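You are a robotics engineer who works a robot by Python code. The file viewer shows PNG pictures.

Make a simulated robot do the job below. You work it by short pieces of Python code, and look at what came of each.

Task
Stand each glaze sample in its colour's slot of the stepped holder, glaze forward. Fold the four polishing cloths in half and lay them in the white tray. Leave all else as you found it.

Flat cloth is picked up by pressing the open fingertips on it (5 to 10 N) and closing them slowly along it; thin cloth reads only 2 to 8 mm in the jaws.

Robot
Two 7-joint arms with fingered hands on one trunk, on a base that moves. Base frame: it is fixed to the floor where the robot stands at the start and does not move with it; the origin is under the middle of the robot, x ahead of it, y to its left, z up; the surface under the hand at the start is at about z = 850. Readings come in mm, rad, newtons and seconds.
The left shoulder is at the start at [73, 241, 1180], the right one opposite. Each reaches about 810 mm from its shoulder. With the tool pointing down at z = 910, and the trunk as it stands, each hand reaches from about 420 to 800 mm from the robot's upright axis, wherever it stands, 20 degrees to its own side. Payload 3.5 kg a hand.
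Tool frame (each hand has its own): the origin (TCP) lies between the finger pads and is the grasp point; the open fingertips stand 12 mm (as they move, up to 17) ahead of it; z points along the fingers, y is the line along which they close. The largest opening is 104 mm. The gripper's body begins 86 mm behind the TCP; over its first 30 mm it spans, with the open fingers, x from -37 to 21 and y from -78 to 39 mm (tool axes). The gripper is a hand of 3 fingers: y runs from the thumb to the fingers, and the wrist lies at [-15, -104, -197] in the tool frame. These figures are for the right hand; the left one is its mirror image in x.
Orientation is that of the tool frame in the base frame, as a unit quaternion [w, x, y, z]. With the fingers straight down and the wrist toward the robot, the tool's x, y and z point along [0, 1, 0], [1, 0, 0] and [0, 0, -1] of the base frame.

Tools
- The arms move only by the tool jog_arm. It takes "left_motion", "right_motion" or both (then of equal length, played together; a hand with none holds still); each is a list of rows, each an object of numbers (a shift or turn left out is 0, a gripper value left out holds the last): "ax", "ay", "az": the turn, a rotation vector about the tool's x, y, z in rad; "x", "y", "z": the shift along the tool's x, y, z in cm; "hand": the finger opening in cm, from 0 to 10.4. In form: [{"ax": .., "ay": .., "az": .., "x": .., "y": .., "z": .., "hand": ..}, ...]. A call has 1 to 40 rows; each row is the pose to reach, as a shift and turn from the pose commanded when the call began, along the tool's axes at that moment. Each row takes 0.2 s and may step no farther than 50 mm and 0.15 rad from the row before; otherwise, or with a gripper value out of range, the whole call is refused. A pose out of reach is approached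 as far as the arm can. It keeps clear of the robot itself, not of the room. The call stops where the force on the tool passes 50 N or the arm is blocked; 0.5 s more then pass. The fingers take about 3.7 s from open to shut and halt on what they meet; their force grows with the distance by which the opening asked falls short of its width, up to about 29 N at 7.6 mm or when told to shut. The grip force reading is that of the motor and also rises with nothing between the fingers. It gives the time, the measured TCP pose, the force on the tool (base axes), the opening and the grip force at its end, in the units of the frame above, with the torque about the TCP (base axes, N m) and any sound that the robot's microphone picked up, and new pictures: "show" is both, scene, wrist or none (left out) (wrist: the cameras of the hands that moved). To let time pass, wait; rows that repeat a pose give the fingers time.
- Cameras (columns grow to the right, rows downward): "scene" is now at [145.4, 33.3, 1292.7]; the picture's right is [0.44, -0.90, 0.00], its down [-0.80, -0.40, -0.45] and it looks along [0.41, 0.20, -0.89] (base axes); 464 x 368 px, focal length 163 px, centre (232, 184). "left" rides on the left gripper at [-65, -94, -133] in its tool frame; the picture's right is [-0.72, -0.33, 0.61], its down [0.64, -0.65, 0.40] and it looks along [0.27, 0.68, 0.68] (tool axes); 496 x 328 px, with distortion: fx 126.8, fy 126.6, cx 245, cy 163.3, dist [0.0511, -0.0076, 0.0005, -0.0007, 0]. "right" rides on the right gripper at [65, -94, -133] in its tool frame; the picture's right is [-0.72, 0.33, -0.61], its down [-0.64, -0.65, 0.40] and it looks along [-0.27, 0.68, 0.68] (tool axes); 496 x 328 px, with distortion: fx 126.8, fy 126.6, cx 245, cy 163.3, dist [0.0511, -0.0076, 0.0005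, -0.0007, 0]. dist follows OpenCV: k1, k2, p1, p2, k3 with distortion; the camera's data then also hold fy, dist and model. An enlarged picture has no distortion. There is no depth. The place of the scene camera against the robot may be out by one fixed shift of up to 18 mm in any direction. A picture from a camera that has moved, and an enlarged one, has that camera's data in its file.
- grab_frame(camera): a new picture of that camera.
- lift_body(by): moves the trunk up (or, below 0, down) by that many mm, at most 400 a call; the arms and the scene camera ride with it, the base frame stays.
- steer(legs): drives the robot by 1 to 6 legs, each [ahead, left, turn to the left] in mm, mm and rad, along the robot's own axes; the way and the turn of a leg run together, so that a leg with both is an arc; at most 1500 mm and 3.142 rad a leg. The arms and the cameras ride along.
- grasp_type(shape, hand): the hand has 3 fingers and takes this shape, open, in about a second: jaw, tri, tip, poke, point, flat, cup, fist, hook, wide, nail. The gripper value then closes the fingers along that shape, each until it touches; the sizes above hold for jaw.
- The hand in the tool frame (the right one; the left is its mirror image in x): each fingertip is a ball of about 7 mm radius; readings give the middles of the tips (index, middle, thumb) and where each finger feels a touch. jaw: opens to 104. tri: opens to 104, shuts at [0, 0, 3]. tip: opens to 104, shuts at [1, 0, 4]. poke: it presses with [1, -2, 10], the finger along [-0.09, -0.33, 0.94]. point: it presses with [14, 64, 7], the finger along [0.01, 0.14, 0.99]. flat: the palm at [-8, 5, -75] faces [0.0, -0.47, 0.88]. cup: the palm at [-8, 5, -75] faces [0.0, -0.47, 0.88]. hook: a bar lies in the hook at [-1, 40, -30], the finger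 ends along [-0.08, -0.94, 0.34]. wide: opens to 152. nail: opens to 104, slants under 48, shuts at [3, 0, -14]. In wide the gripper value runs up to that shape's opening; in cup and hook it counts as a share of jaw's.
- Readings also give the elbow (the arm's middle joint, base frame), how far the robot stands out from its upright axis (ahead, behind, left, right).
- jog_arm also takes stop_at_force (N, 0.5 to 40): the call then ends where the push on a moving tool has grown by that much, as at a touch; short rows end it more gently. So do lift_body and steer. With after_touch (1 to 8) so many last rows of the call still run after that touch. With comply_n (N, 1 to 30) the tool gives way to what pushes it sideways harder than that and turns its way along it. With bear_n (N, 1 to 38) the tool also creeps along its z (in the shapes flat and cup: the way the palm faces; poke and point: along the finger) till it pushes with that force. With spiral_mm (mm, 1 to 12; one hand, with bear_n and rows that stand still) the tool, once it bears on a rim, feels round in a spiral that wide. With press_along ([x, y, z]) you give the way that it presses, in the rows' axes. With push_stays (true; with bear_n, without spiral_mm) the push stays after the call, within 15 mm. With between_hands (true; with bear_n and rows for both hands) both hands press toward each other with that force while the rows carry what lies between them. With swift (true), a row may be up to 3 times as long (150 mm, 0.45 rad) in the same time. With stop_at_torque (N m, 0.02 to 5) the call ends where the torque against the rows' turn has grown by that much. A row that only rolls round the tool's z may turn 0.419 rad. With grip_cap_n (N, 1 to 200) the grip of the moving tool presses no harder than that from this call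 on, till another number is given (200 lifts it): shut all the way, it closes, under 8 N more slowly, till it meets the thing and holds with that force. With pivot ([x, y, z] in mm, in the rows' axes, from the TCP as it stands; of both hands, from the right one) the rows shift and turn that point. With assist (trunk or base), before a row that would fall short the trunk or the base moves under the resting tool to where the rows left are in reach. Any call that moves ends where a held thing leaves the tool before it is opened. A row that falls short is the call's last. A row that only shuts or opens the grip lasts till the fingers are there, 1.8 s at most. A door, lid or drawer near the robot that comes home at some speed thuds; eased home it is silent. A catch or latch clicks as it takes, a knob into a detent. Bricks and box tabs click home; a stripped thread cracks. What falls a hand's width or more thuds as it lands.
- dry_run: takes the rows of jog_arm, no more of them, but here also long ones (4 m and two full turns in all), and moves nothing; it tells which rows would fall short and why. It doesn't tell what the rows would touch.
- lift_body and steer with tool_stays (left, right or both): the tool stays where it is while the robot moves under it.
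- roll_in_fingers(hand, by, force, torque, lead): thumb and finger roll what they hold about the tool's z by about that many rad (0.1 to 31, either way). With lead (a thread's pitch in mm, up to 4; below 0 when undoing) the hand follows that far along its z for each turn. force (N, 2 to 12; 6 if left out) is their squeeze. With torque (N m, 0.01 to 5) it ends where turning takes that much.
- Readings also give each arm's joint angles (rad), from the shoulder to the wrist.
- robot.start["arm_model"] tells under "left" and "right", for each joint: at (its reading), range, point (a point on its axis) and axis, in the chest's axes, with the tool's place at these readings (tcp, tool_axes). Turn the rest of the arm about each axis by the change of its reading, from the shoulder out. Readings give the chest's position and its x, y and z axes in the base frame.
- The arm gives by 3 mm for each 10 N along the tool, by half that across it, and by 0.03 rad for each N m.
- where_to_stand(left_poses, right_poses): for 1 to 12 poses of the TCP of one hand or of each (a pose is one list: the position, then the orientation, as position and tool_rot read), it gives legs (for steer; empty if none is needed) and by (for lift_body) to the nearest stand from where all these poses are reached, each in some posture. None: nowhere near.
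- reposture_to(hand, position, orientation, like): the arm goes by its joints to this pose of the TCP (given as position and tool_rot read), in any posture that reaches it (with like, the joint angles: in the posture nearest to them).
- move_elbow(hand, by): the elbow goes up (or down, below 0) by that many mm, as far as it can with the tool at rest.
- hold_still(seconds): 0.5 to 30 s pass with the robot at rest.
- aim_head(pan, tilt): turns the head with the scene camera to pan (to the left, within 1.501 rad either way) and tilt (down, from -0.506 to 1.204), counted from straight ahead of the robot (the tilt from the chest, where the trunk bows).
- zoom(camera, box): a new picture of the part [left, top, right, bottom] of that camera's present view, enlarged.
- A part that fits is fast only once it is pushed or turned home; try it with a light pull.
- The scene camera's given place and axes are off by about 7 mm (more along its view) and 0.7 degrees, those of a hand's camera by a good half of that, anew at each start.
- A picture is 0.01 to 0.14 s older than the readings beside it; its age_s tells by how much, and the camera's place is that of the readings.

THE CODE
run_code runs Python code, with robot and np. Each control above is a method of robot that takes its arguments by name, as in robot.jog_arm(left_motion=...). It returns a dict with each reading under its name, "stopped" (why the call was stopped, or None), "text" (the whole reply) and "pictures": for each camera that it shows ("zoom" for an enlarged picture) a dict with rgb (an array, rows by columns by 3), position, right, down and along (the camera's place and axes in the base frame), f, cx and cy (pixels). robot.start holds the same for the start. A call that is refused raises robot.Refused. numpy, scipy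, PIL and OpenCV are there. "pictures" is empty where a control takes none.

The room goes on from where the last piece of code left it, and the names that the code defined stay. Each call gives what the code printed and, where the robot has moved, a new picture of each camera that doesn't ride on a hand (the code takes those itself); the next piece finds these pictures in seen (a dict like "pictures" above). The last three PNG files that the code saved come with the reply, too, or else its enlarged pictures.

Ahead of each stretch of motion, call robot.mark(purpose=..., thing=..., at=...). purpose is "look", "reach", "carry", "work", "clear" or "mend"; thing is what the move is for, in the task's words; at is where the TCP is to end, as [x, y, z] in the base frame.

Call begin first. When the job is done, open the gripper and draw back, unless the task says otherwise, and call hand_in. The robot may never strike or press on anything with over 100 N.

Request:
begin()

```text
The code runs in /workdir/runs/start0.
clock: 0.0
left_position: [309.8, 475.0, 1008.2]
left_tool_rot: [0.001, 0.707, 0.707, -0.001]
left_force: [0.0, 0.0, 0.0]
left_moment: [0.0, 0.0, 0.0]
left_finger_gap: 103.7
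left_grasp_force: 0.1
left_shape: jaw
left_fingertips: [[-5.5, 57.5, 2.7], [11.6, 59.1, 4.3], [-0.3, -59.0, 1.9]]
left_joint angles: [-0.555, 0.908, 1.227, 2.325, 1.36, -1.543, 0.119]
left_elbow: [-26.0, 495.0, 1048.0]
right_position: [471.4, 30.4, 1020.0]
right_tool_rot: [-0.001, 0.707, 0.707, -0.001]
right_force: [0.0, 0.0, 0.0]
right_moment: [0.0, 0.0, 0.0]
right_finger_gap: 103.7
right_grasp_force: 0.1
right_shape: jaw
right_fingertips: [[6.2, 58.2, 2.6], [-10.9, 58.2, 4.0], [0.8, -59.5, 2.0]]
right_joint angles: [1.782, 0.173, -1.508, 1.866, -2.131, 1.688, -1.501]
right_elbow: [374.0, -264.0, 1201.0]
trunk travel left (down, up): [-277.0, 477.0]
robot x, y, heading: [-1.3, -0.5, 0.001]
stands out: [550.0, 240.0, 560.0, 320.0]
chest position: [52.9, 0.0, 1182.6]
chest axes: [[0.9892, 0.0, -0.1469], [0.0, 1.0, 0.0], [0.1469, 0.0, 0.9892]]
head pan, tilt: [0.459, 1.101]
at 0 s; pictures: scene
```

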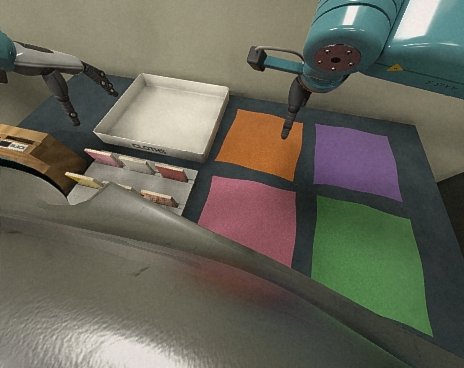

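```python
from PIL import Image
import json
print(robot.start.keys())
print(robot.start['arm_model'])
def save(p,name,scale=2):
    im=Image.fromarray(np.asarray(p['rgb']).astype(np.uint8))
    if scale!=1: im=im.resize((int(im.width*scale),int(im.height*scale)),Image.LANCZOS)
    im.save(name)
for c in ['scene','left','right']:
    r=robot.grab_frame(camera=c)
    p=r['pictures'][c]
    print(c,{k:v for k,v in p.items() if k!='rgb'})
    save(p,c+'.png',2.5)
```

```text
dict_keys(['stopped', 'text', 'clock', 'left_position', 'left_tool_rot', 'left_force', 'left_moment', 'left_finger_gap', 'left_grasp_force', 'left_shape', 'left_fingertips', 'left_joint angles', 'left_elbow', 'right_position', 'right_tool_rot', 'right_force', 'right_moment', 'right_finger_gap', 'right_grasp_force', 'right_shape', 'right_fingertips', 'right_joint angles', 'right_elbow', 'trunk travel left (down, up)', 'robot x, y, heading', 'stands out', 'chest position', 'chest axes', 'head pan, tilt', 'pictures', 'arm_model'])
{'left': {'at': [-0.55571, 0.90844, 1.22784, 2.32391, 1.35891, -1.54305, 0.11833], 'range': [[-1.15192, 2.96706], [-0.40143, 2.56563], [-2.56563, 2.56563], [0.03491, 2.51327], [-2.86234, 2.86234], [-2.00713, 2.00713], [-3.00197, 3.00197]], 'point': [[20.0, 173.5, 0.0], [20.0, 240.5, 0.0], [-9.4, 311.9, -47.3], [-58.4, 495.0, -144.6], [11.9, 512.5, -85.3], [147.5, 490.4, 45.0], [186.7, 490.3, 6.4]], 'axis': [[0.0, -1.0, 0.0], [0.8495, 0.0, -0.5276], [0.3245, -0.7885, 0.5225], [0.6601, -0.2069, -0.7222], [-0.7162, 0.1168, -0.6881], [-0.0827, -0.9932, -0.0824], [-0.7126, 0.0011, 0.7016]], 'slides': [False, False, False, False, False, False, False], 'tcp': [279.8, 475.0, -134.8], 'tool_axes': [[-0.0001, 1.0, -0.0017], [0.9892, 0.0003, 0.1468], [0.1468, -0.0016, -0.9892]]}, 'right': {'at':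 [1.78198, 0.17279, -1.50831, 1.86593, -2.13192, 1.68721, -1.50063], 'range': [[-1.15192, 2.96706], [-0.40143, 2.56563], [-2.56563, 2.56563], [0.03491, 2.51327], [-2.86234, 2.86234], [-2.00713, 2.00713], [-3.00197, 3.00197]], 'point': [[20.0, -173.5, 0.0], [20.0, -240.5, 0.0], [107.2, -256.1, 18.7], [314.9, -264.1, 65.1], [330.9, -172.4, 74.5], [305.9, 15.2, 80.7], [345.0, 15.2, 42.0]], 'axis': [[0.0, -1.0, 0.0], [0.2097, 0.0, -0.9778], [0.9632, -0.172, 0.2066], [-0.2198, -0.0615, 0.9736], [-0.1321, 0.9907, 0.0328], [-0.7014, -0.0701, -0.7093], [0.711, 0.0009, -0.7032]], 'slides': [False, False, False, False, False, False, False], 'tcp': [437.8, 30.4, -99.4], 'tool_axes': [[-0.0006, 1.0, 0.0006], [0.9895, 0.0005, 0.1447], [0.1447, 0.0007, -0.9895]]}}
scene {'position': array([ 145.4,   33.3, 1292.7]), 'right': array([ 0.4437, -0.8962,  0.    ]), 'down': array([-0.7989, -0.3955, -0.4531]), 'along': array([ 0.4061,  0.201 , -0.8915]), 'f': 162.6, 'cx': 232.0, 'cy': 184.0, 'age_s': 0.037}
left {'position': array([ 214.4,  411.2, 1141. ]), 'right': array([-0.3273, -0.7196, -0.6125]), 'down': array([-0.6507,  0.6416, -0.4061]), 'along': array([ 0.6852,  0.2657, -0.6781]), 'f': 126.8, 'cx': 245.0, 'cy': 163.3, 'fy': 126.6, 'dist': array([ 0.0511, -0.0076,  0.0005, -0.0007,  0.    ]), 'model': 'radial', 'age_s': 0.023}
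right {'position': array([ 377.9,   94.7, 1154.1]), 'right': array([ 0.3254, -0.7203,  0.6126]), 'down': array([-0.6546, -0.6391, -0.4038]), 'along': array([ 0.6824, -0.2696, -0.6795]), 'f': 126.8, 'cx': 245.0, 'cy': 163.3, 'fy': 126.6, 'dist': array([ 0.0511, -0.0076,  0.0005, -0.0007,  0.    ]), 'model': 'radial', 'age_s': 0.022}
at 0 s; pictures: scene.png, left.png, right.png
```

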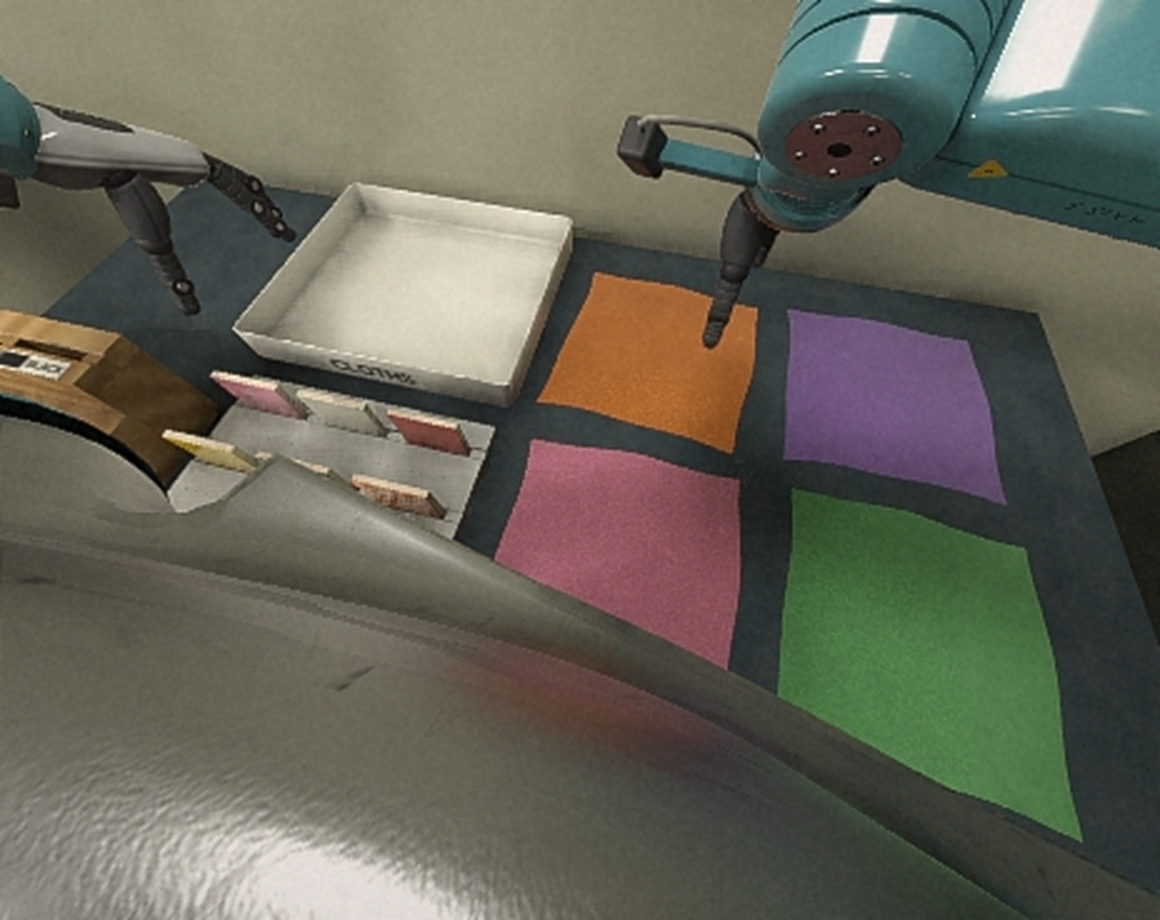

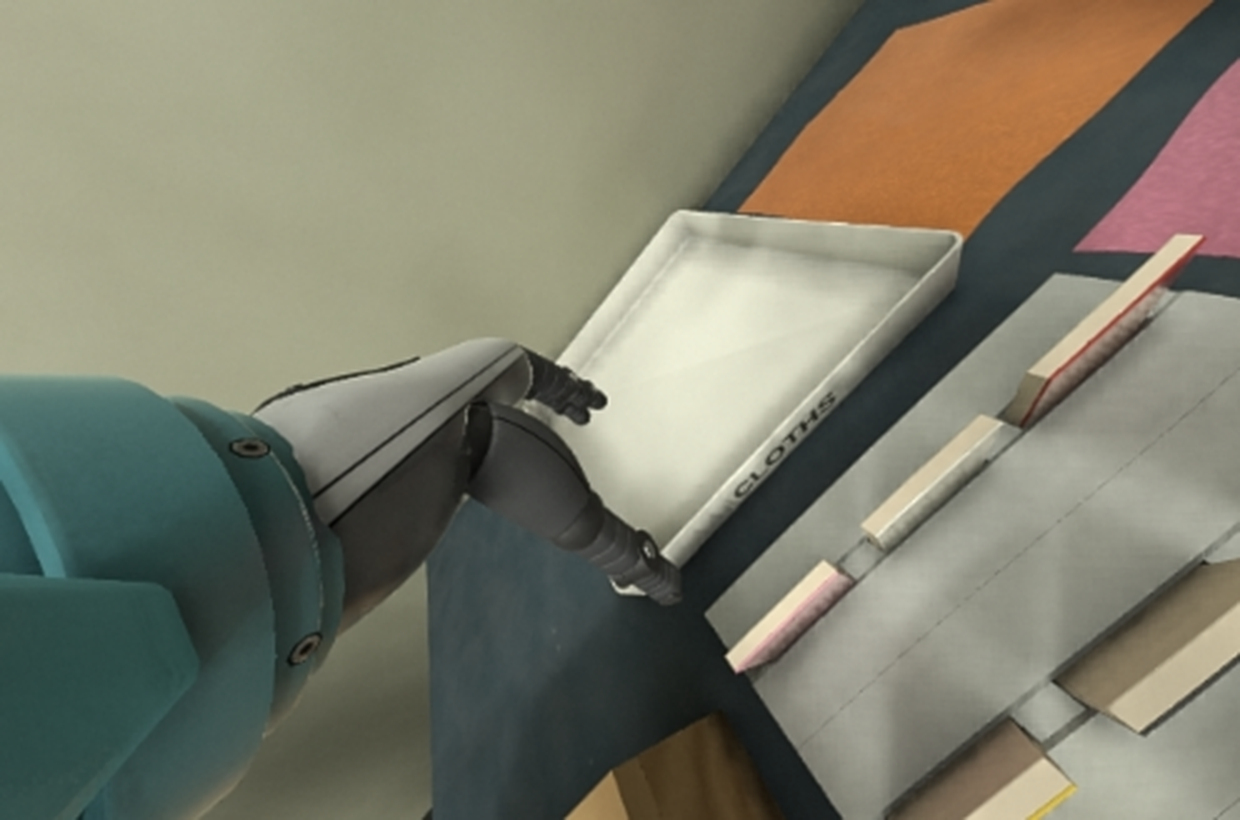

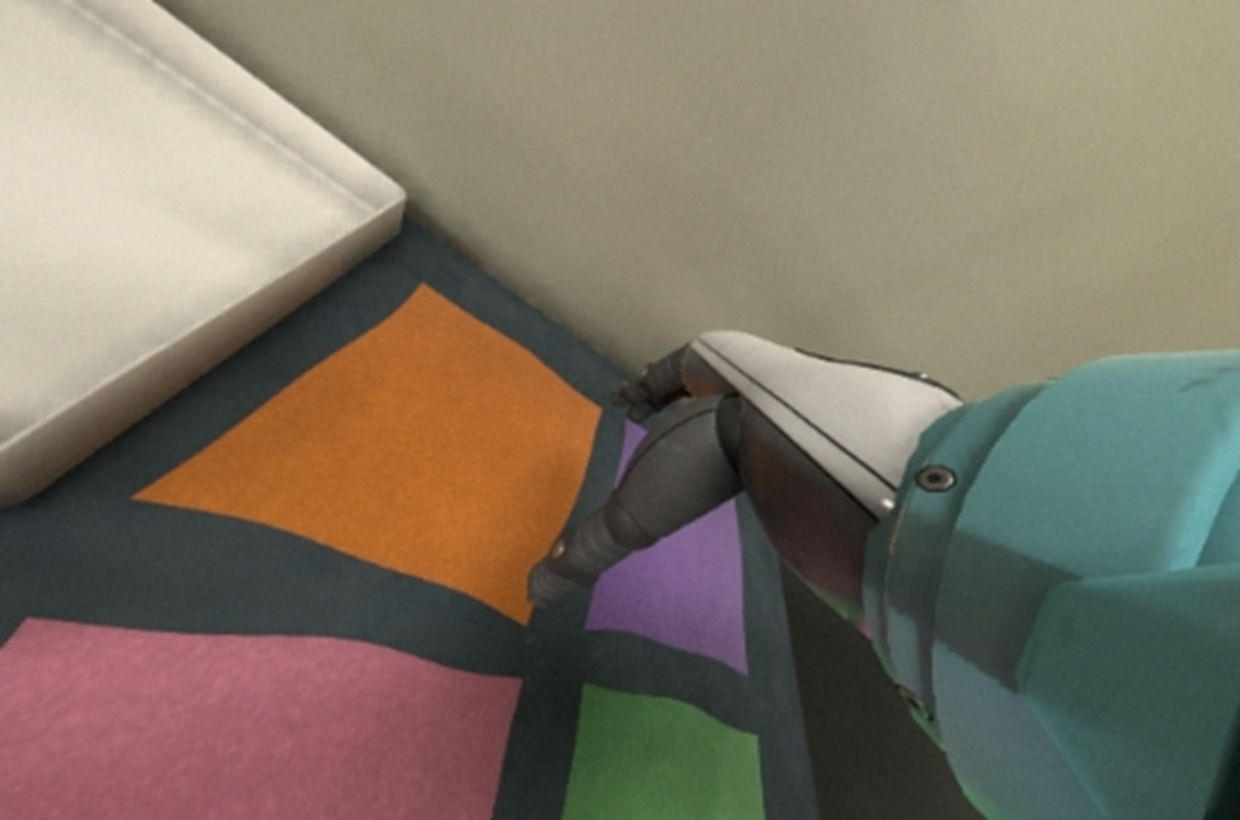

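```python
import cv2
from scipy.spatial.transform import Rotation as Rot
def ray(p,u,v):
    if 'dist' in p and p.get('dist') is not None and np.any(np.asarray(p['dist'])!=0):
        K=np.array([[p['f'],0,p['cx']],[0,p.get('fy',p['f']),p['cy']],[0,0,1.]])
        xy=cv2.undistortPointsIter(np.array([[[u,v]]],float),K,np.asarray(p['dist'],float),None,None,(3,100,1e-9))[0,0]
    else:
        xy=np.array([(u-p['cx'])/p['f'],(v-p['cy'])/p.get('fy',p['f'])])
    d=np.asarray(p['along'])+xy[0]*np.asarray(p['right'])+xy[1]*np.asarray(p['down'])
    return np.asarray(p['position'],float),d/np.linalg.norm(d)
def onz(p,u,v,z=850):
    o,d=ray(p,u,v); return o+d*(z-o[2])/d[2]
def proj(p,P):
    P=np.atleast_2d(np.asarray(P,float))-np.asarray(p['position'])
    z=P@np.asarray(p['along']); x=P@np.asarray(p['right'])/z; y=P@np.asarray(p['down'])/z
    if 'dist' in p and p.get('dist') is not None:
        k1,k2,p1,p2,k3=p['dist']; r2=x*x+y*y; g=1+k1*r2+k2*r2*r2+k3*r2**3
        x,y=x*g+2*p1*x*y+p2*(r2+2*x*x), y*g+p1*(r2+2*y*y)+2*p2*x*y
    return np.stack([p['cx']+p['f']*x,p['cy']+p.get('fy',p['f'])*y],-1)
def tri(obs):
    A=np.zeros((3,3));b=np.zeros(3);rs=[]
    for p,u,v in obs:
        o,d=ray(p,u,v);M=np.eye(3)-np.outer(d,d);A+=M;b+=M@o;rs.append((o,M))
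    X=np.linalg.solve(A,b)
    return X,[round(float(np.linalg.norm(M@(X-o))),1) for o,M in rs]
np.set_printoptions(precision=1,suppress=True,linewidth=150)
S0=robot.grab_frame(camera='scene')['pictures']['scene']
L0=robot.grab_frame(camera='left')['pictures']['left']
R0=robot.grab_frame(camera='right')['pictures']['right']
for n,(u,v) in dict(or1=(595,273),or2=(757,308),or3=(733,452),or4=(538,401),pu1=(789,310),pu2=(968,340),pu3=(1006,503),pu4=(784,459),gr1=(793,489),gr2=(1025,548),gr3=(1082,842),pk1=(531,440),pk2=(739,480),tb=(1038,313),tb2=(205,182),rack=(494,427),hold=(222,410)).items():
    print(n,onz(S0,u/2.5,v/2.5))
print(tri([(S0,595/2.5,273/2.5),(R0,423/2.5,284/2.5),(L0,895/2.5,30/2.5)]))
print(tri([(S0,538/2.5,401/2.5),(R0,133/2.5,497/2.5)]))
print(tri([(S0,531/2.5,440/2.5),(R0,27/2.5,618/2.5),(L0,1074/2.5,250/2.5)]))
z=robot.zoom(camera='scene',box=[0,110,120,210]);print(z['pictures'].keys(), z['pictures']['zoom']['rgb'].shape);save(z['pictures']['zoom'],'z1.png',1)
z=robot.zoom(camera='scene',box=[60,130,210,230]);save(z['pictures']['zoom'],'z2.png',1)
```

```text
or1 [657.4 260.1 850. ]
or2 [696.   8. 850.]
or3 [440.8 -31.2 850. ]
or4 [400.7 221.5 850. ]
pu1 [713.2 -36.3 850. ]
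pu2 [ 767.9 -280.8  850. ]
pu3 [ 516.1 -334.3  850. ]
pu4 [459.  -89.9 850. ]
gr1 [ 424.1 -108.9  850. ]
gr2 [ 467. -354.  850.]
gr3 [ 213.7 -396.   850. ]
pk1 [345.  200.6 850. ]
pk2 [407.2 -48.6 850. ]
tb [ 872.4 -371.7  850. ]
tb2 [ 558.8 1021.4  850. ]
rack [340.7 252.2 850. ]
hold [205.6 583.6 850. ]
(array([493.4, 173.2, 987.1]), [14.9, 21.2, 22.9])
(array([386.2, 201.9, 874.3]), [8.6, 8.6])
(array([336.9, 189.4, 855. ]), [9.6, 8.6, 4.5])
dict_keys(['zoom']) (368, 464, 3)
at 0 s; pictures: z1.png, z2.png
```

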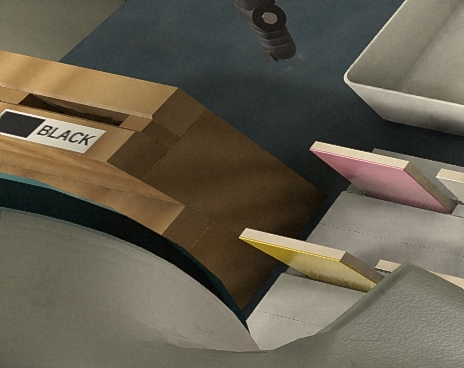

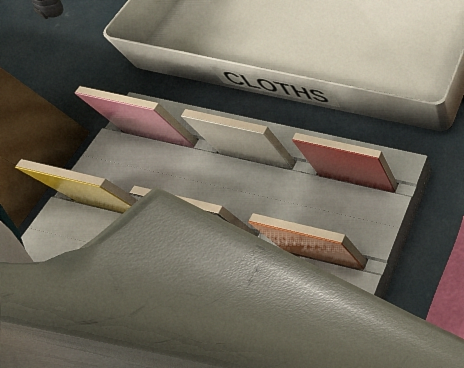

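```python
print(tri([(R0,27/2.5,618/2.5),(L0,1074/2.5,250/2.5)]))
print(tri([(R0,423/2.5,284/2.5),(S0,595/2.5,273/2.5)]))
print(tri([(R0,602/2.5,408/2.5),(L0,895/2.5,30/2.5)]))
robot.mark(purpose='look',thing='stepped holder',at=[310,475,1008])
r=robot.aim_head(pan=1.15,tilt=0.85)
print(r['text'])
S1=r['pictures']['scene'];save(S1,'scene.png',2.5)
```

```text
(array([336.2, 183.6, 844.5]), [0.3, 0.3])
(array([577. , 212.7, 918.4]), [11.4, 11.4])
(array([674.9, -13.9, 844.5]), [0.4, 0.4])
clock: 1.5
left_position: [309.8, 475.0, 1008.2]
left_tool_rot: [0.001, 0.707, 0.707, -0.001]
left_force: [0.1, -0.3, 0.0]
left_moment: [0.05, 0.01, 0.02]
left_finger_gap: 103.7
left_grasp_force: 0.0
left_shape: jaw
left_fingertips: [[-5.5, 57.5, 2.7], [11.6, 59.1, 4.3], [-0.3, -59.0, 1.9]]
left_joint angles: [-0.555, 0.908, 1.227, 2.325, 1.36, -1.543, 0.119]
left_elbow: [-26.0, 495.0, 1048.0]
right_position: [471.4, 30.4, 1020.0]
right_tool_rot: [-0.001, 0.707, 0.707, -0.001]
right_force: [0.2, -0.1, 0.0]
right_moment: [0.01, 0.02, 0.01]
right_finger_gap: 103.7
right_grasp_force: 0.0
right_shape: jaw
right_fingertips: [[6.2, 58.2, 2.6], [-10.9, 58.2, 4.0], [0.8, -59.5, 2.0]]
right_joint angles: [1.782, 0.173, -1.508, 1.866, -2.131, 1.688, -1.501]
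right_elbow: [374.0, -264.0, 1201.0]
trunk travel left (down, up): [-277.0, 477.0]
robot x, y, heading: [-1.3, -0.5, 0.001]
stands out: [550.0, 240.0, 560.0, 320.0]
chest position: [52.9, 0.0, 1182.6]
chest axes: [[0.9892, 0.0, -0.1469], [0.0, 1.0, 0.0], [0.1469, 0.0, 0.9892]]
head pan, tilt: [1.15, 0.85]
at 1 s; pictures: scene, scene.png
```

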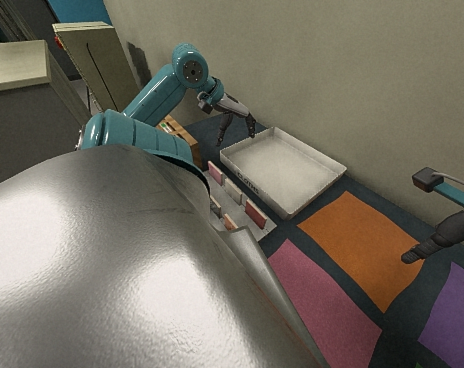

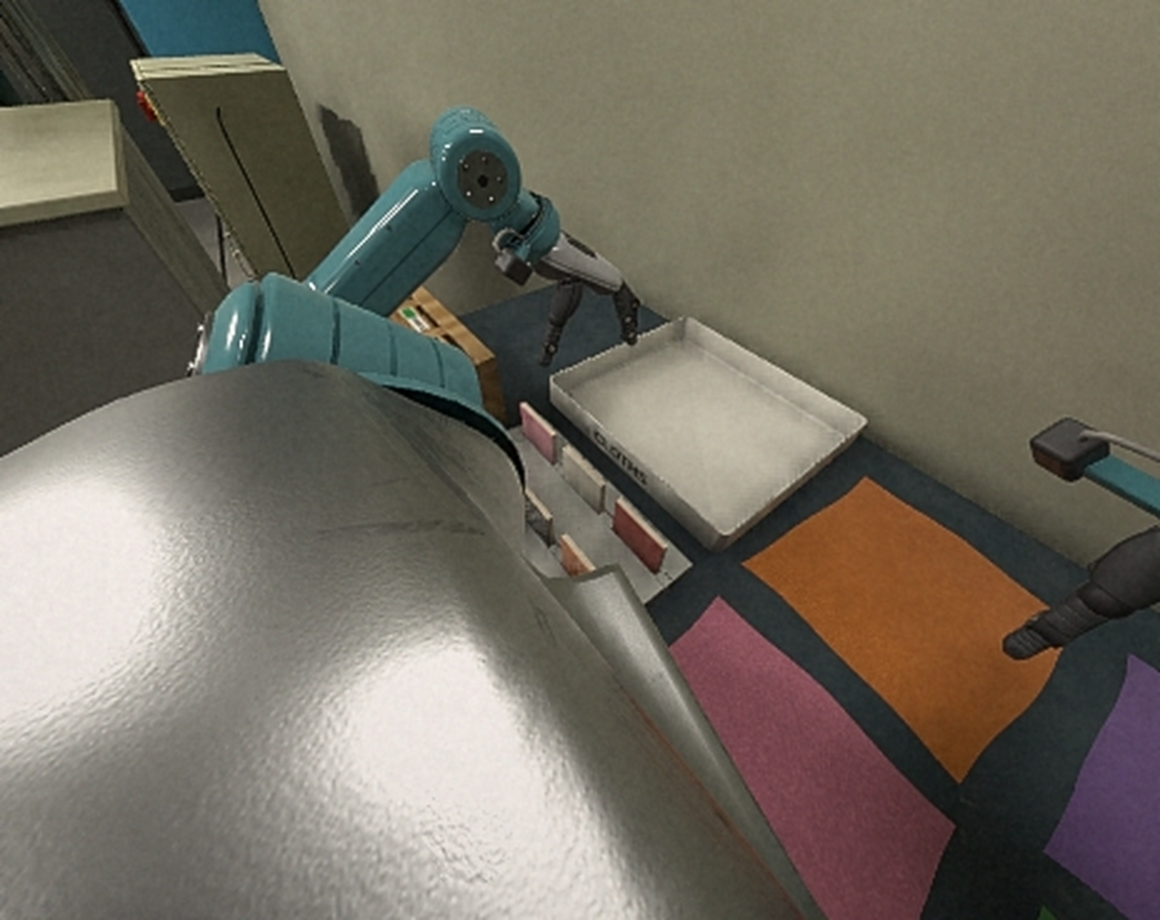

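```python
robot.mark(purpose='look',thing='free floor on the way to the stepped holder',at=[310,475,1008])
r=robot.aim_head(pan=1.5,tilt=0.35)
S2=r['pictures']['scene'];save(S2,'scene.png',2.5)
print({k:v for k,v in S2.items() if k!='rgb'})
for z in (800,900,1000):
    print(z,onz(S1,125/2.5,205/2.5,z),onz(S1,113/2.5,100/2.5,z),onz(S1,0,208/2.5,z))
```

```text
{'position': array([  86.5,  117.4, 1368.5]), 'right': array([ 1. , -0.1,  0. ]), 'down': array([-0. , -0.3, -0.9]), 'along': array([ 0.1,  0.9, -0.3]), 'f': 162.6, 'cx': 232.0, 'cy': 184.0, 'age_s': 0.03}
800 [-734.3 2352.7  800. ] [-1439.   5235.3   800. ] [-1146.5  2501.2   800. ]
900 [-568.7 1912.   900. ] [-1136.3  4233.9   900. ] [-900.7 2031.6  900. ]
1000 [-403.1 1471.3 1000. ] [-833.6 3232.5 1000. ] [-654.9 1562.  1000. ]
at 3 s; pictures: scene, scene.png
```

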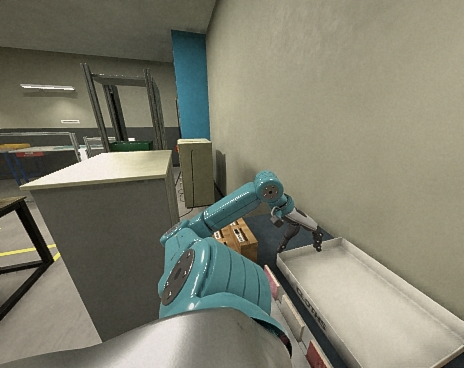

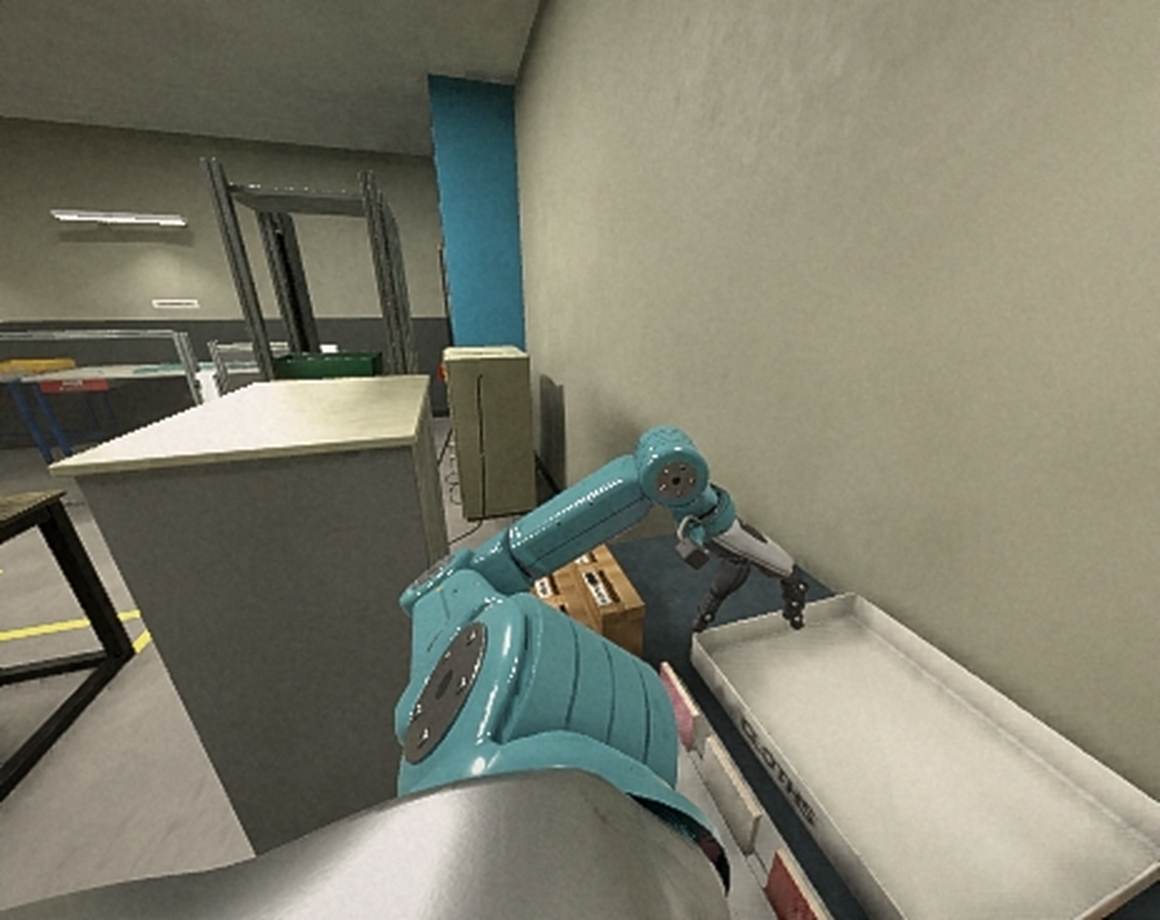

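```python
print(S1['position'],S2['position'])
print(tri([(S1,125/2.5,205/2.5),(S2,415/2.5,438/2.5)]))
print(tri([(S1,113/2.5,100/2.5),(S2,430/2.5,376/2.5)]))
print('floor',onz(S2,255/2.5,855/2.5,0),onz(S2,135/2.5,650/2.5,0),onz(S2,0,800/2.5,0), onz(S2,465/2.5,520/2.5,0),onz(S2,535/2.5,515/2.5,0))
for z in (900,1000,1100,1150):
    print(z,onz(S2,415/2.5,438/2.5,z),onz(S2,50/2.5,467/2.5,z),onz(S2,430/2.5,376/2.5,z))
print(onz(S2,612/2.5,541/2.5,848),onz(S2,646/2.5,655/2.5,848))
z=robot.zoom(camera='scene',box=[195,200,285,272]);save(z['pictures']['zoom'],'z1.png',2)
```

```text
[ 117.2   87.1 1314.1] [  86.5  117.4 1368.5]
(array([-196.6,  932. , 1124.2]), [3.9, 3.9])
(array([-285.7, 1416.6, 1181. ]), [1.0, 1.0])
floor [-735.9  836.7    0. ] [-1727.4  1610.7     0. ] [-1583.   1027.4     0. ] [-536.8 2689.6   -0. ] [ -51.6 2729.7    0. ]
900 [-453.6 1692.5  900. ] [-1521.9  1449.7   900. ] [-844.2 3357.8  900. ]
1000 [-338.3 1356.3 1000. ] [-1178.6  1165.3  1000. ] [-645.6 2666.2 1000. ]
1100 [-223.  1020.1 1100. ] [-835.3  880.9 1100. ] [-446.9 1974.5 1100. ]
1150 [-165.4  852.  1150. ] [-663.6  738.8 1150. ] [-347.6 1628.7 1150. ]
[223.7 963.9 848. ] [228.5 616.2 848. ]
at 3 s; pictures: z1.png
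```

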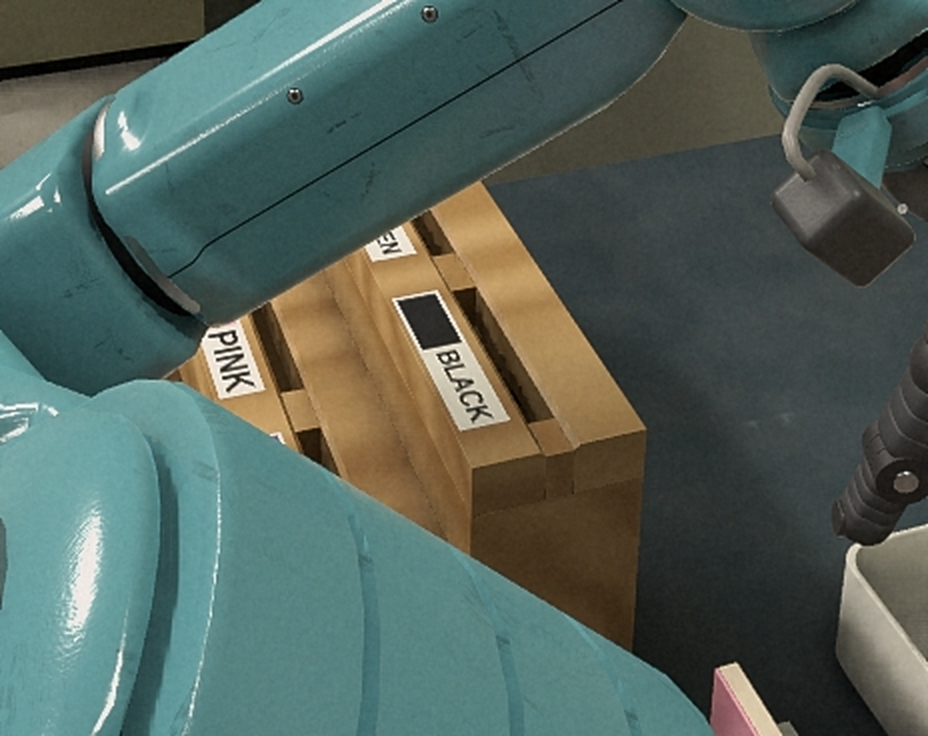

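```python
TH=0.222
def uv(P):
    P=np.asarray(P,float);c,s=np.cos(TH),np.sin(TH)
    return np.stack([P[...,0]*c+P[...,1]*s,-P[...,0]*s+P[...,1]*c,P[...,2]],-1)
def xy(U):
    U=np.asarray(U,float);c,s=np.cos(TH),np.sin(TH)
    return np.stack([U[...,0]*c-U[...,1]*s,U[...,0]*s+U[...,1]*c,U[...,2]],-1)
print(uv(tri([(S0,122/2.5,337/2.5),(L0,612/2.5,772/2.5)])[0]),tri([(S0,122/2.5,337/2.5),(L0,612/2.5,772/2.5)])[1])
print(uv(onz(L0,720/2.5,712/2.5,846)))
for z in (930,950,970): print(z,uv(onz(L0,612/2.5,772/2.5,z)),uv(onz(S2,645/2.5,603/2.5,z)))
print('tray',uv(tri([(R0,405/2.5,193/2.5),(L0,680/2.5,210/2.5)])[0]))
print('table edge',uv(onz(L0,428/2.5,560/2.5,846)),uv(onz(L0,431/2.5,800/2.5,846)),uv(onz(R0,778/2.5,560/2.5,846)),uv(onz(R0,818/2.5,815/2.5,846)))
print('wall',uv(onz(L0,865/2.5,0,846)),uv(onz(L0,705/2.5,205/2.5,846)),uv(onz(R0,410/2.5,215/2.5,846)),uv(onz(R0,620/2.5,368/2.5,846)))
print('rack',uv(onz(L0,1055/2.5,273/2.5,860)),uv(onz(L0,706/2.5,611/2.5,860)))
```

```text
[ 316.4  467.  1011.7] [5.9, 5.9]
[327.3 497.9 846. ]
930 [335.1 532.5 930. ] [363.4 575.3 930. ]
950 [331.7 515.6 950. ] [351.9 553.4 950. ]
970 [328.3 498.6 970. ] [340.3 531.5 970. ]
tray [714.5 133.7 895.4]
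table edge [734.4 820.9 846. ] [447.  835.1 846. ] [ 568.1 -563.7  846. ] [ 298.5 -558.6  846. ]
wall [ 741.6 -236.   846. ] [744.   79.8 846. ] [753.9 140.2 846. ] [ 745.5 -176.9  846. ]
rack [363.5 135.2 860. ] [370.6 457.3 860. ]
at 3 s; pictures: none, as the robot has not moved
```

```python
robot.mark(purpose='reach',thing='glaze samples',at=[float(a) for a in xy([30,705,1008])])
r=robot.steer(legs=[[-230,0,0],[-74,172,0.222]])
print(r['text'])
r=robot.aim_head(pan=0.3,tilt=0.7)
S3=r['pictures']['scene'];save(S3,'scene.png',2.5)
L3=robot.grab_frame(camera='left')['pictures']['left'];save(L3,'left.png',2.5)
R3=robot.grab_frame(camera='right')['pictures']['right'];save(R3,'right.png',2.5)
```

```text
clock: 5.9
left_position: [-121.9, 690.0, 1008.0]
left_tool_rot: [0.001, 0.623, 0.782, -0.001]
left_force: [-0.3, 0.3, -0.2]
left_moment: [-0.05, -0.06, -0.01]
left_finger_gap: 103.7
left_grasp_force: 0.0
left_shape: jaw
left_fingertips: [[-5.5, 57.5, 2.7], [11.6, 59.1, 4.3], [-0.3, -59.0, 1.9]]
left_joint angles: [-0.555, 0.908, 1.229, 2.325, 1.358, -1.543, 0.119]
left_elbow: [-454.0, 634.0, 1048.0]
right_position: [134.5, 292.5, 1020.1]
right_tool_rot: [-0.001, 0.623, 0.782, -0.001]
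right_force: [-0.1, 0.5, 0.5]
right_moment: [-0.08, 0.0, -0.03]
right_finger_gap: 103.7
right_grasp_force: 0.0
right_shape: jaw
right_fingertips: [[6.2, 58.2, 2.6], [-10.9, 58.2, 4.0], [0.8, -59.5, 2.0]]
right_joint angles: [1.782, 0.173, -1.508, 1.866, -2.133, 1.688, -1.501]
right_elbow: [105.0, -17.0, 1201.0]
trunk travel left (down, up): [-277.0, 477.0]
robot x, y, heading: [-321.1, 156.9, 0.227]
stands out: [550.0, 240.0, 560.0, 320.0]
chest position: [-266.7, 169.8, 1182.6]
chest axes: [[0.9644, 0.2201, -0.1467], [-0.2226, 0.9749, -0.0005], [0.1429, 0.0331, 0.9892]]
head pan, tilt: [1.501, 0.351]
at 8 s; pictures: scene, scene.png, left.png, right.png
```

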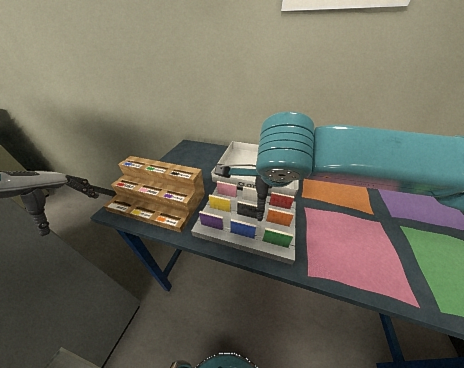

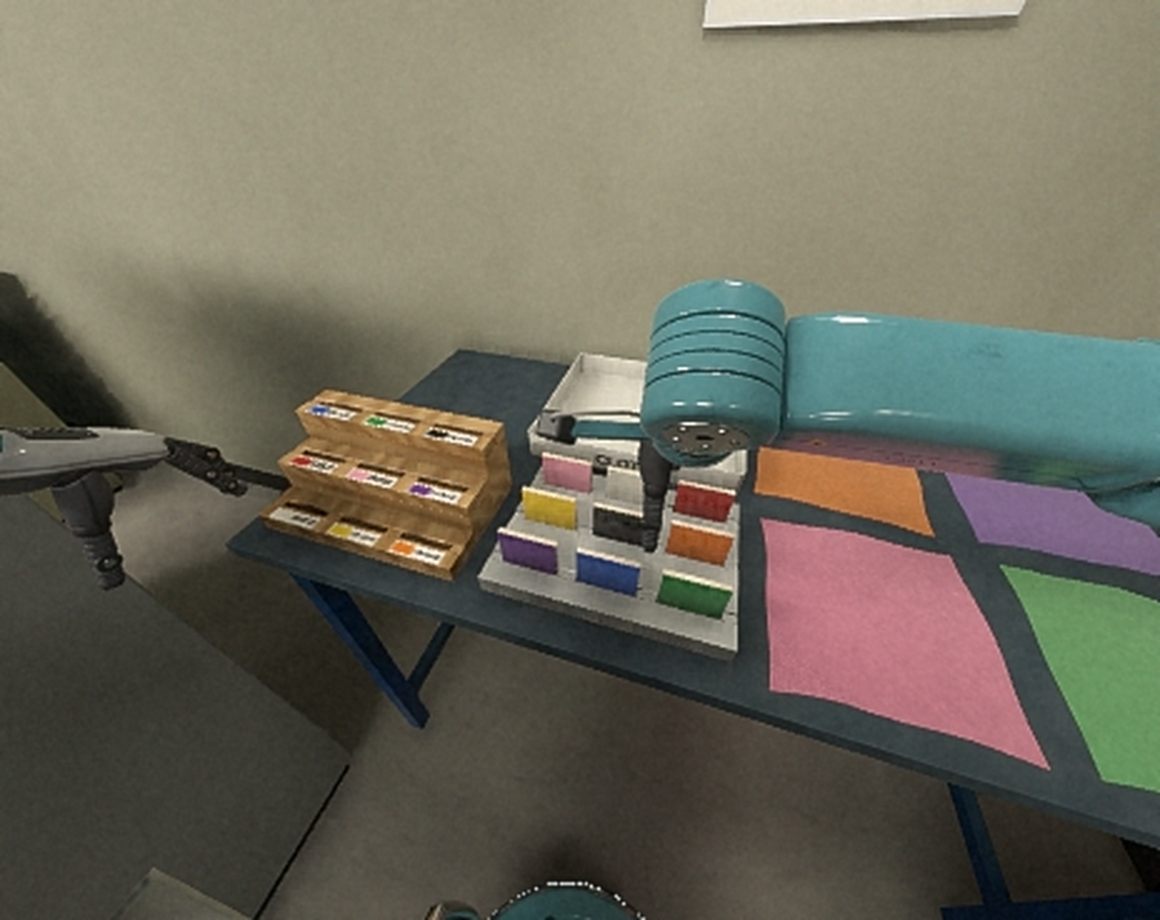

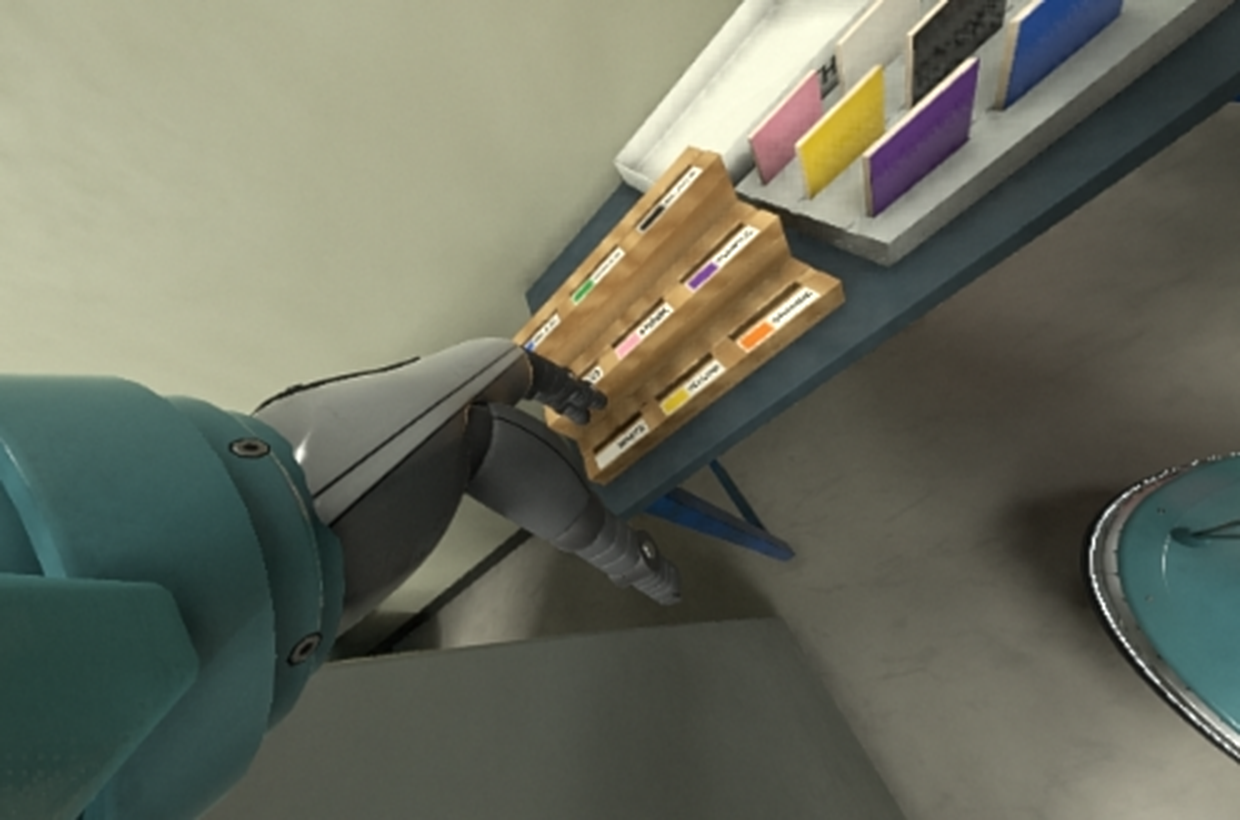

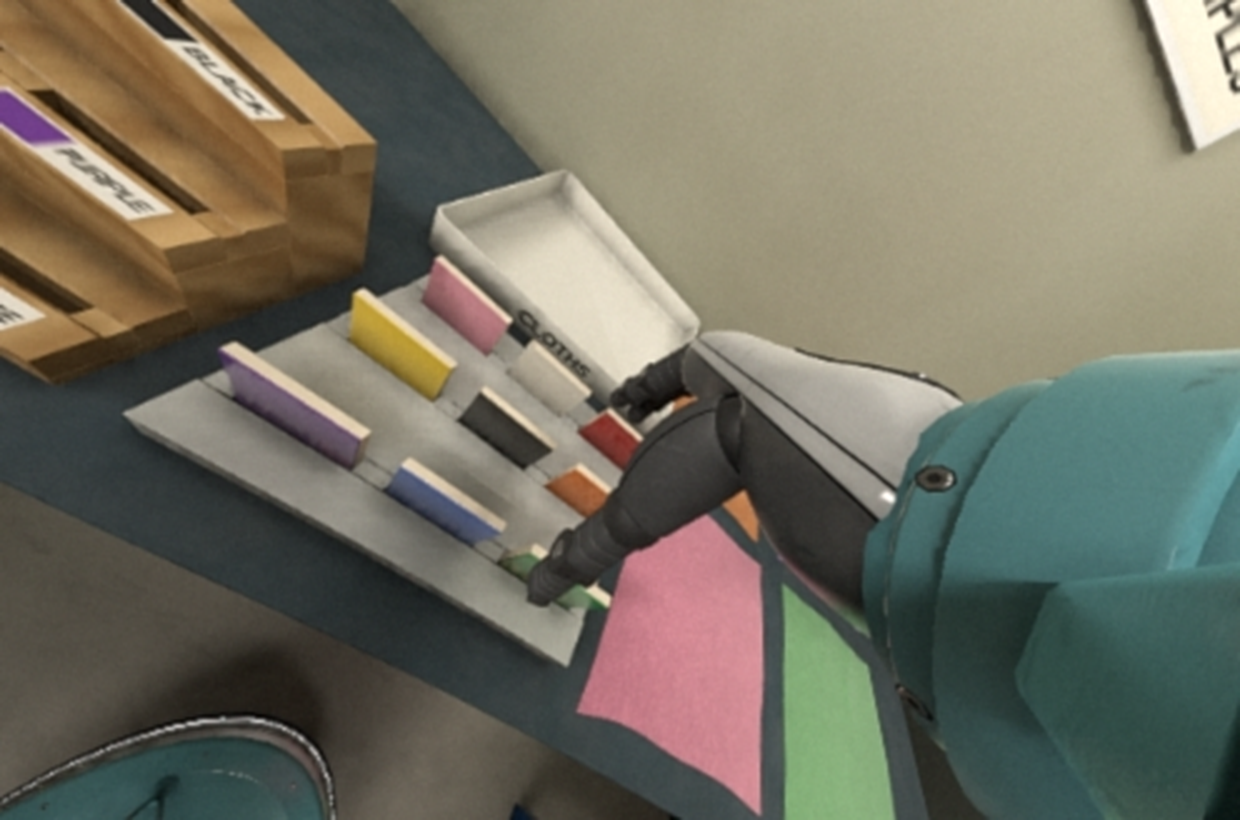

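```python
def zoom(cam,box,name,scale=2):
    z=robot.zoom(camera=cam,box=[int(b) for b in box])['pictures']['zoom'];save(z,name,scale);return z
ZS_h=zoom('scene',[100,148,210,235],'z1.png',2.5)
ZS_r=zoom('scene',[188,176,302,266],'z2.png',2.5)
ZL_h=zoom('left',[200,50,350,200],'z3.png',2.5)
for z in (ZS_h,ZS_r,ZL_h): print({k:v for k,v in z.items() if k!='rgb'},z['rgb'].shape)
```

```text
{'position': array([-151.3,  228.2, 1329.2]), 'right': array([ 0.5, -0.9,  0. ]), 'down': array([-0.6, -0.3, -0.8]), 'along': array([ 0.7,  0.4, -0.6]), 'f': 685.7, 'cx': 556.8, 'cy': 152.4, 'age_s': 0.041} (368, 464, 3)
{'position': array([-151.3,  228.2, 1329.2]), 'right': array([ 0.5, -0.9,  0. ]), 'down': array([-0.6, -0.3, -0.8]), 'along': array([ 0.7,  0.4, -0.6]), 'f': 661.6, 'cx': 179.1, 'cy': 33.4, 'age_s': 0.041} (368, 464, 3)
{'position': array([-200.7,  606.9, 1141. ]), 'right': array([-0.2, -0.8, -0.6]), 'down': array([-0.8,  0.5, -0.4]), 'along': array([ 0.6,  0.4, -0.7]), 'f': 281.1, 'cx': 184.3, 'cy': 243.3, 'age_s': 0.027} (324, 496, 3)
at 8 s; pictures: z1.png, z2.png, z3.png
```

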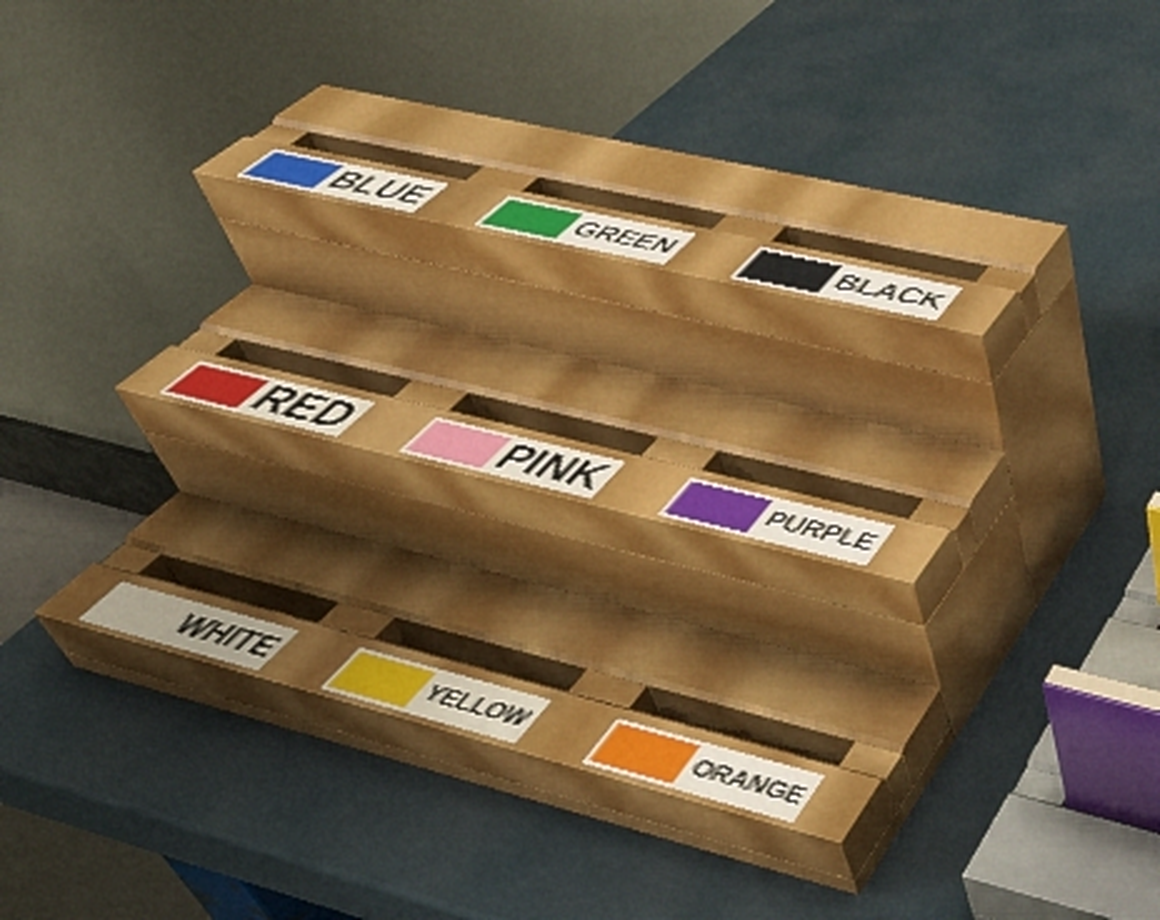

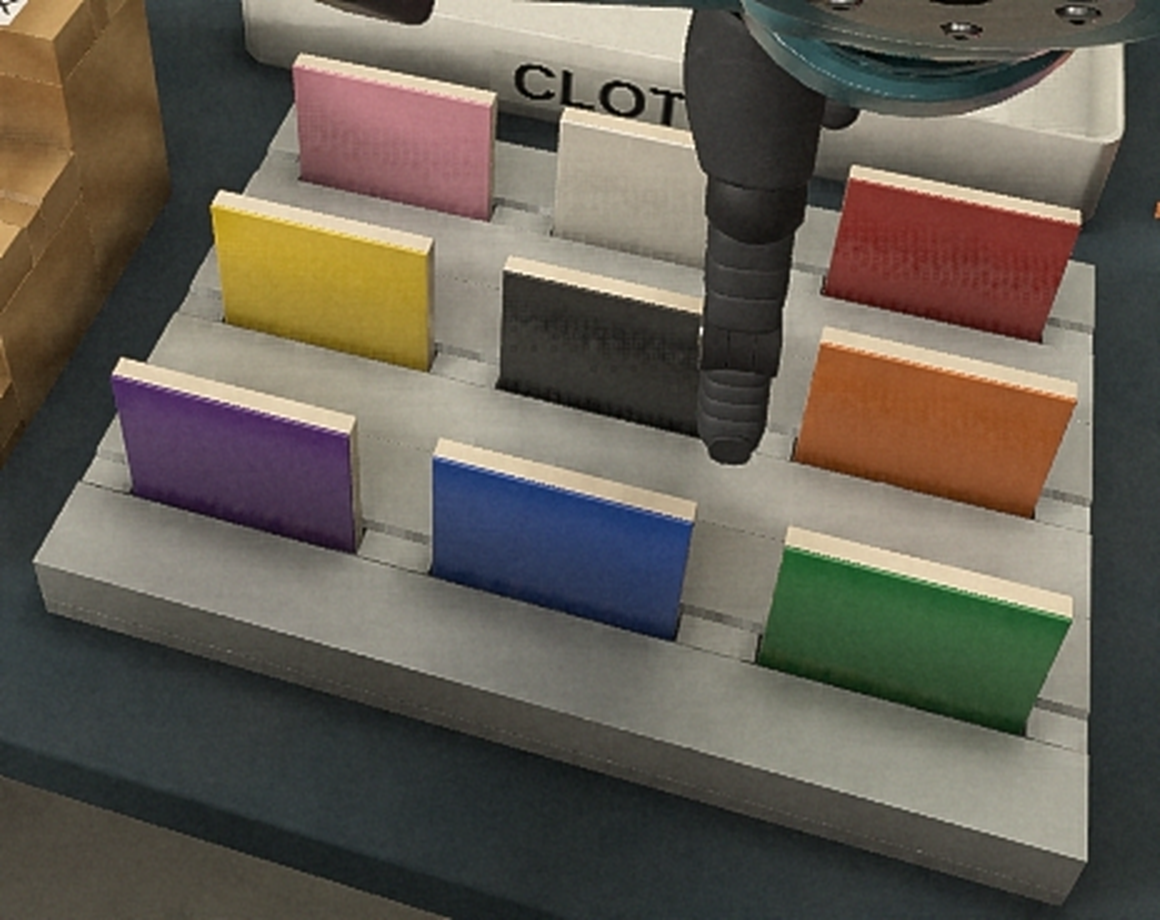

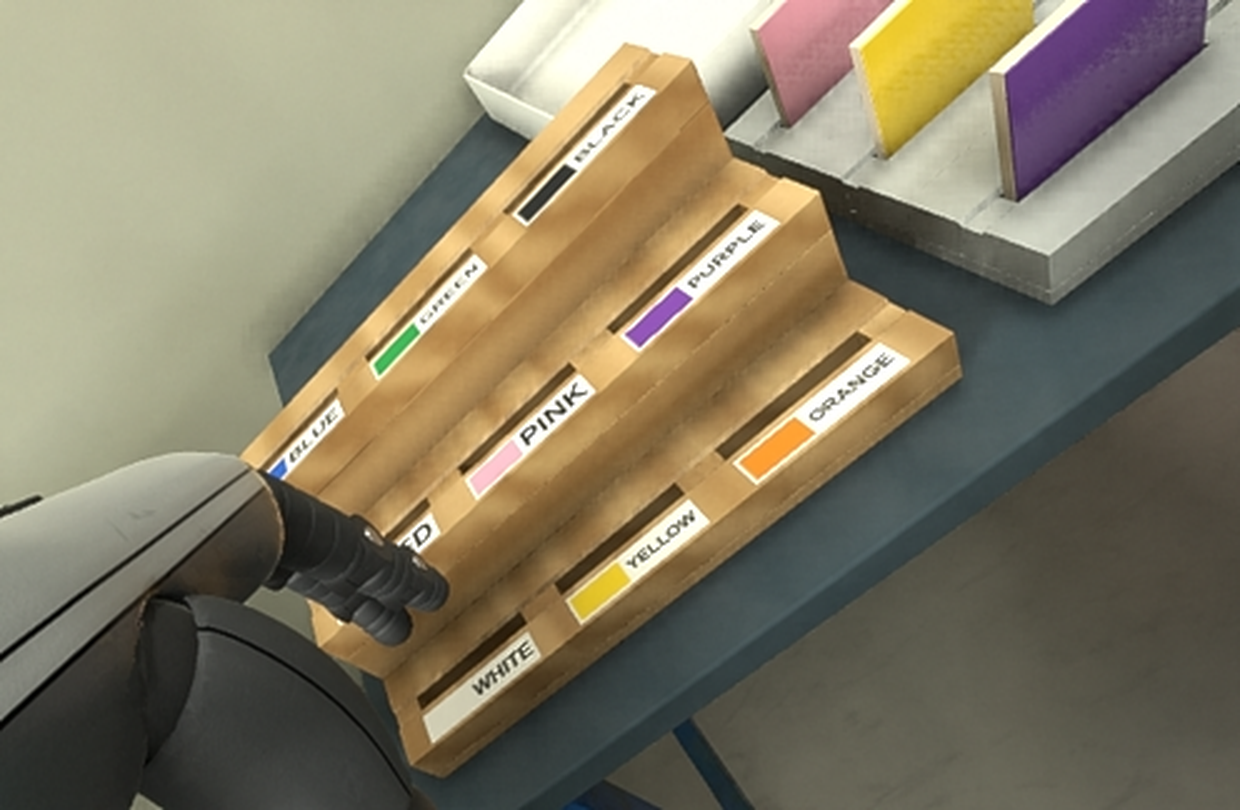

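```python
ZR_h=zoom('right',[0,0,160,160],'z1.png',2.5)
ZR_r=zoom('right',[80,95,260,225],'z2.png',2.5)
ZL_r=zoom('left',[285,0,465,112],'z3.png',2.5)
```

```text
at 8 s; pictures: z1.png, z2.png, z3.png
```

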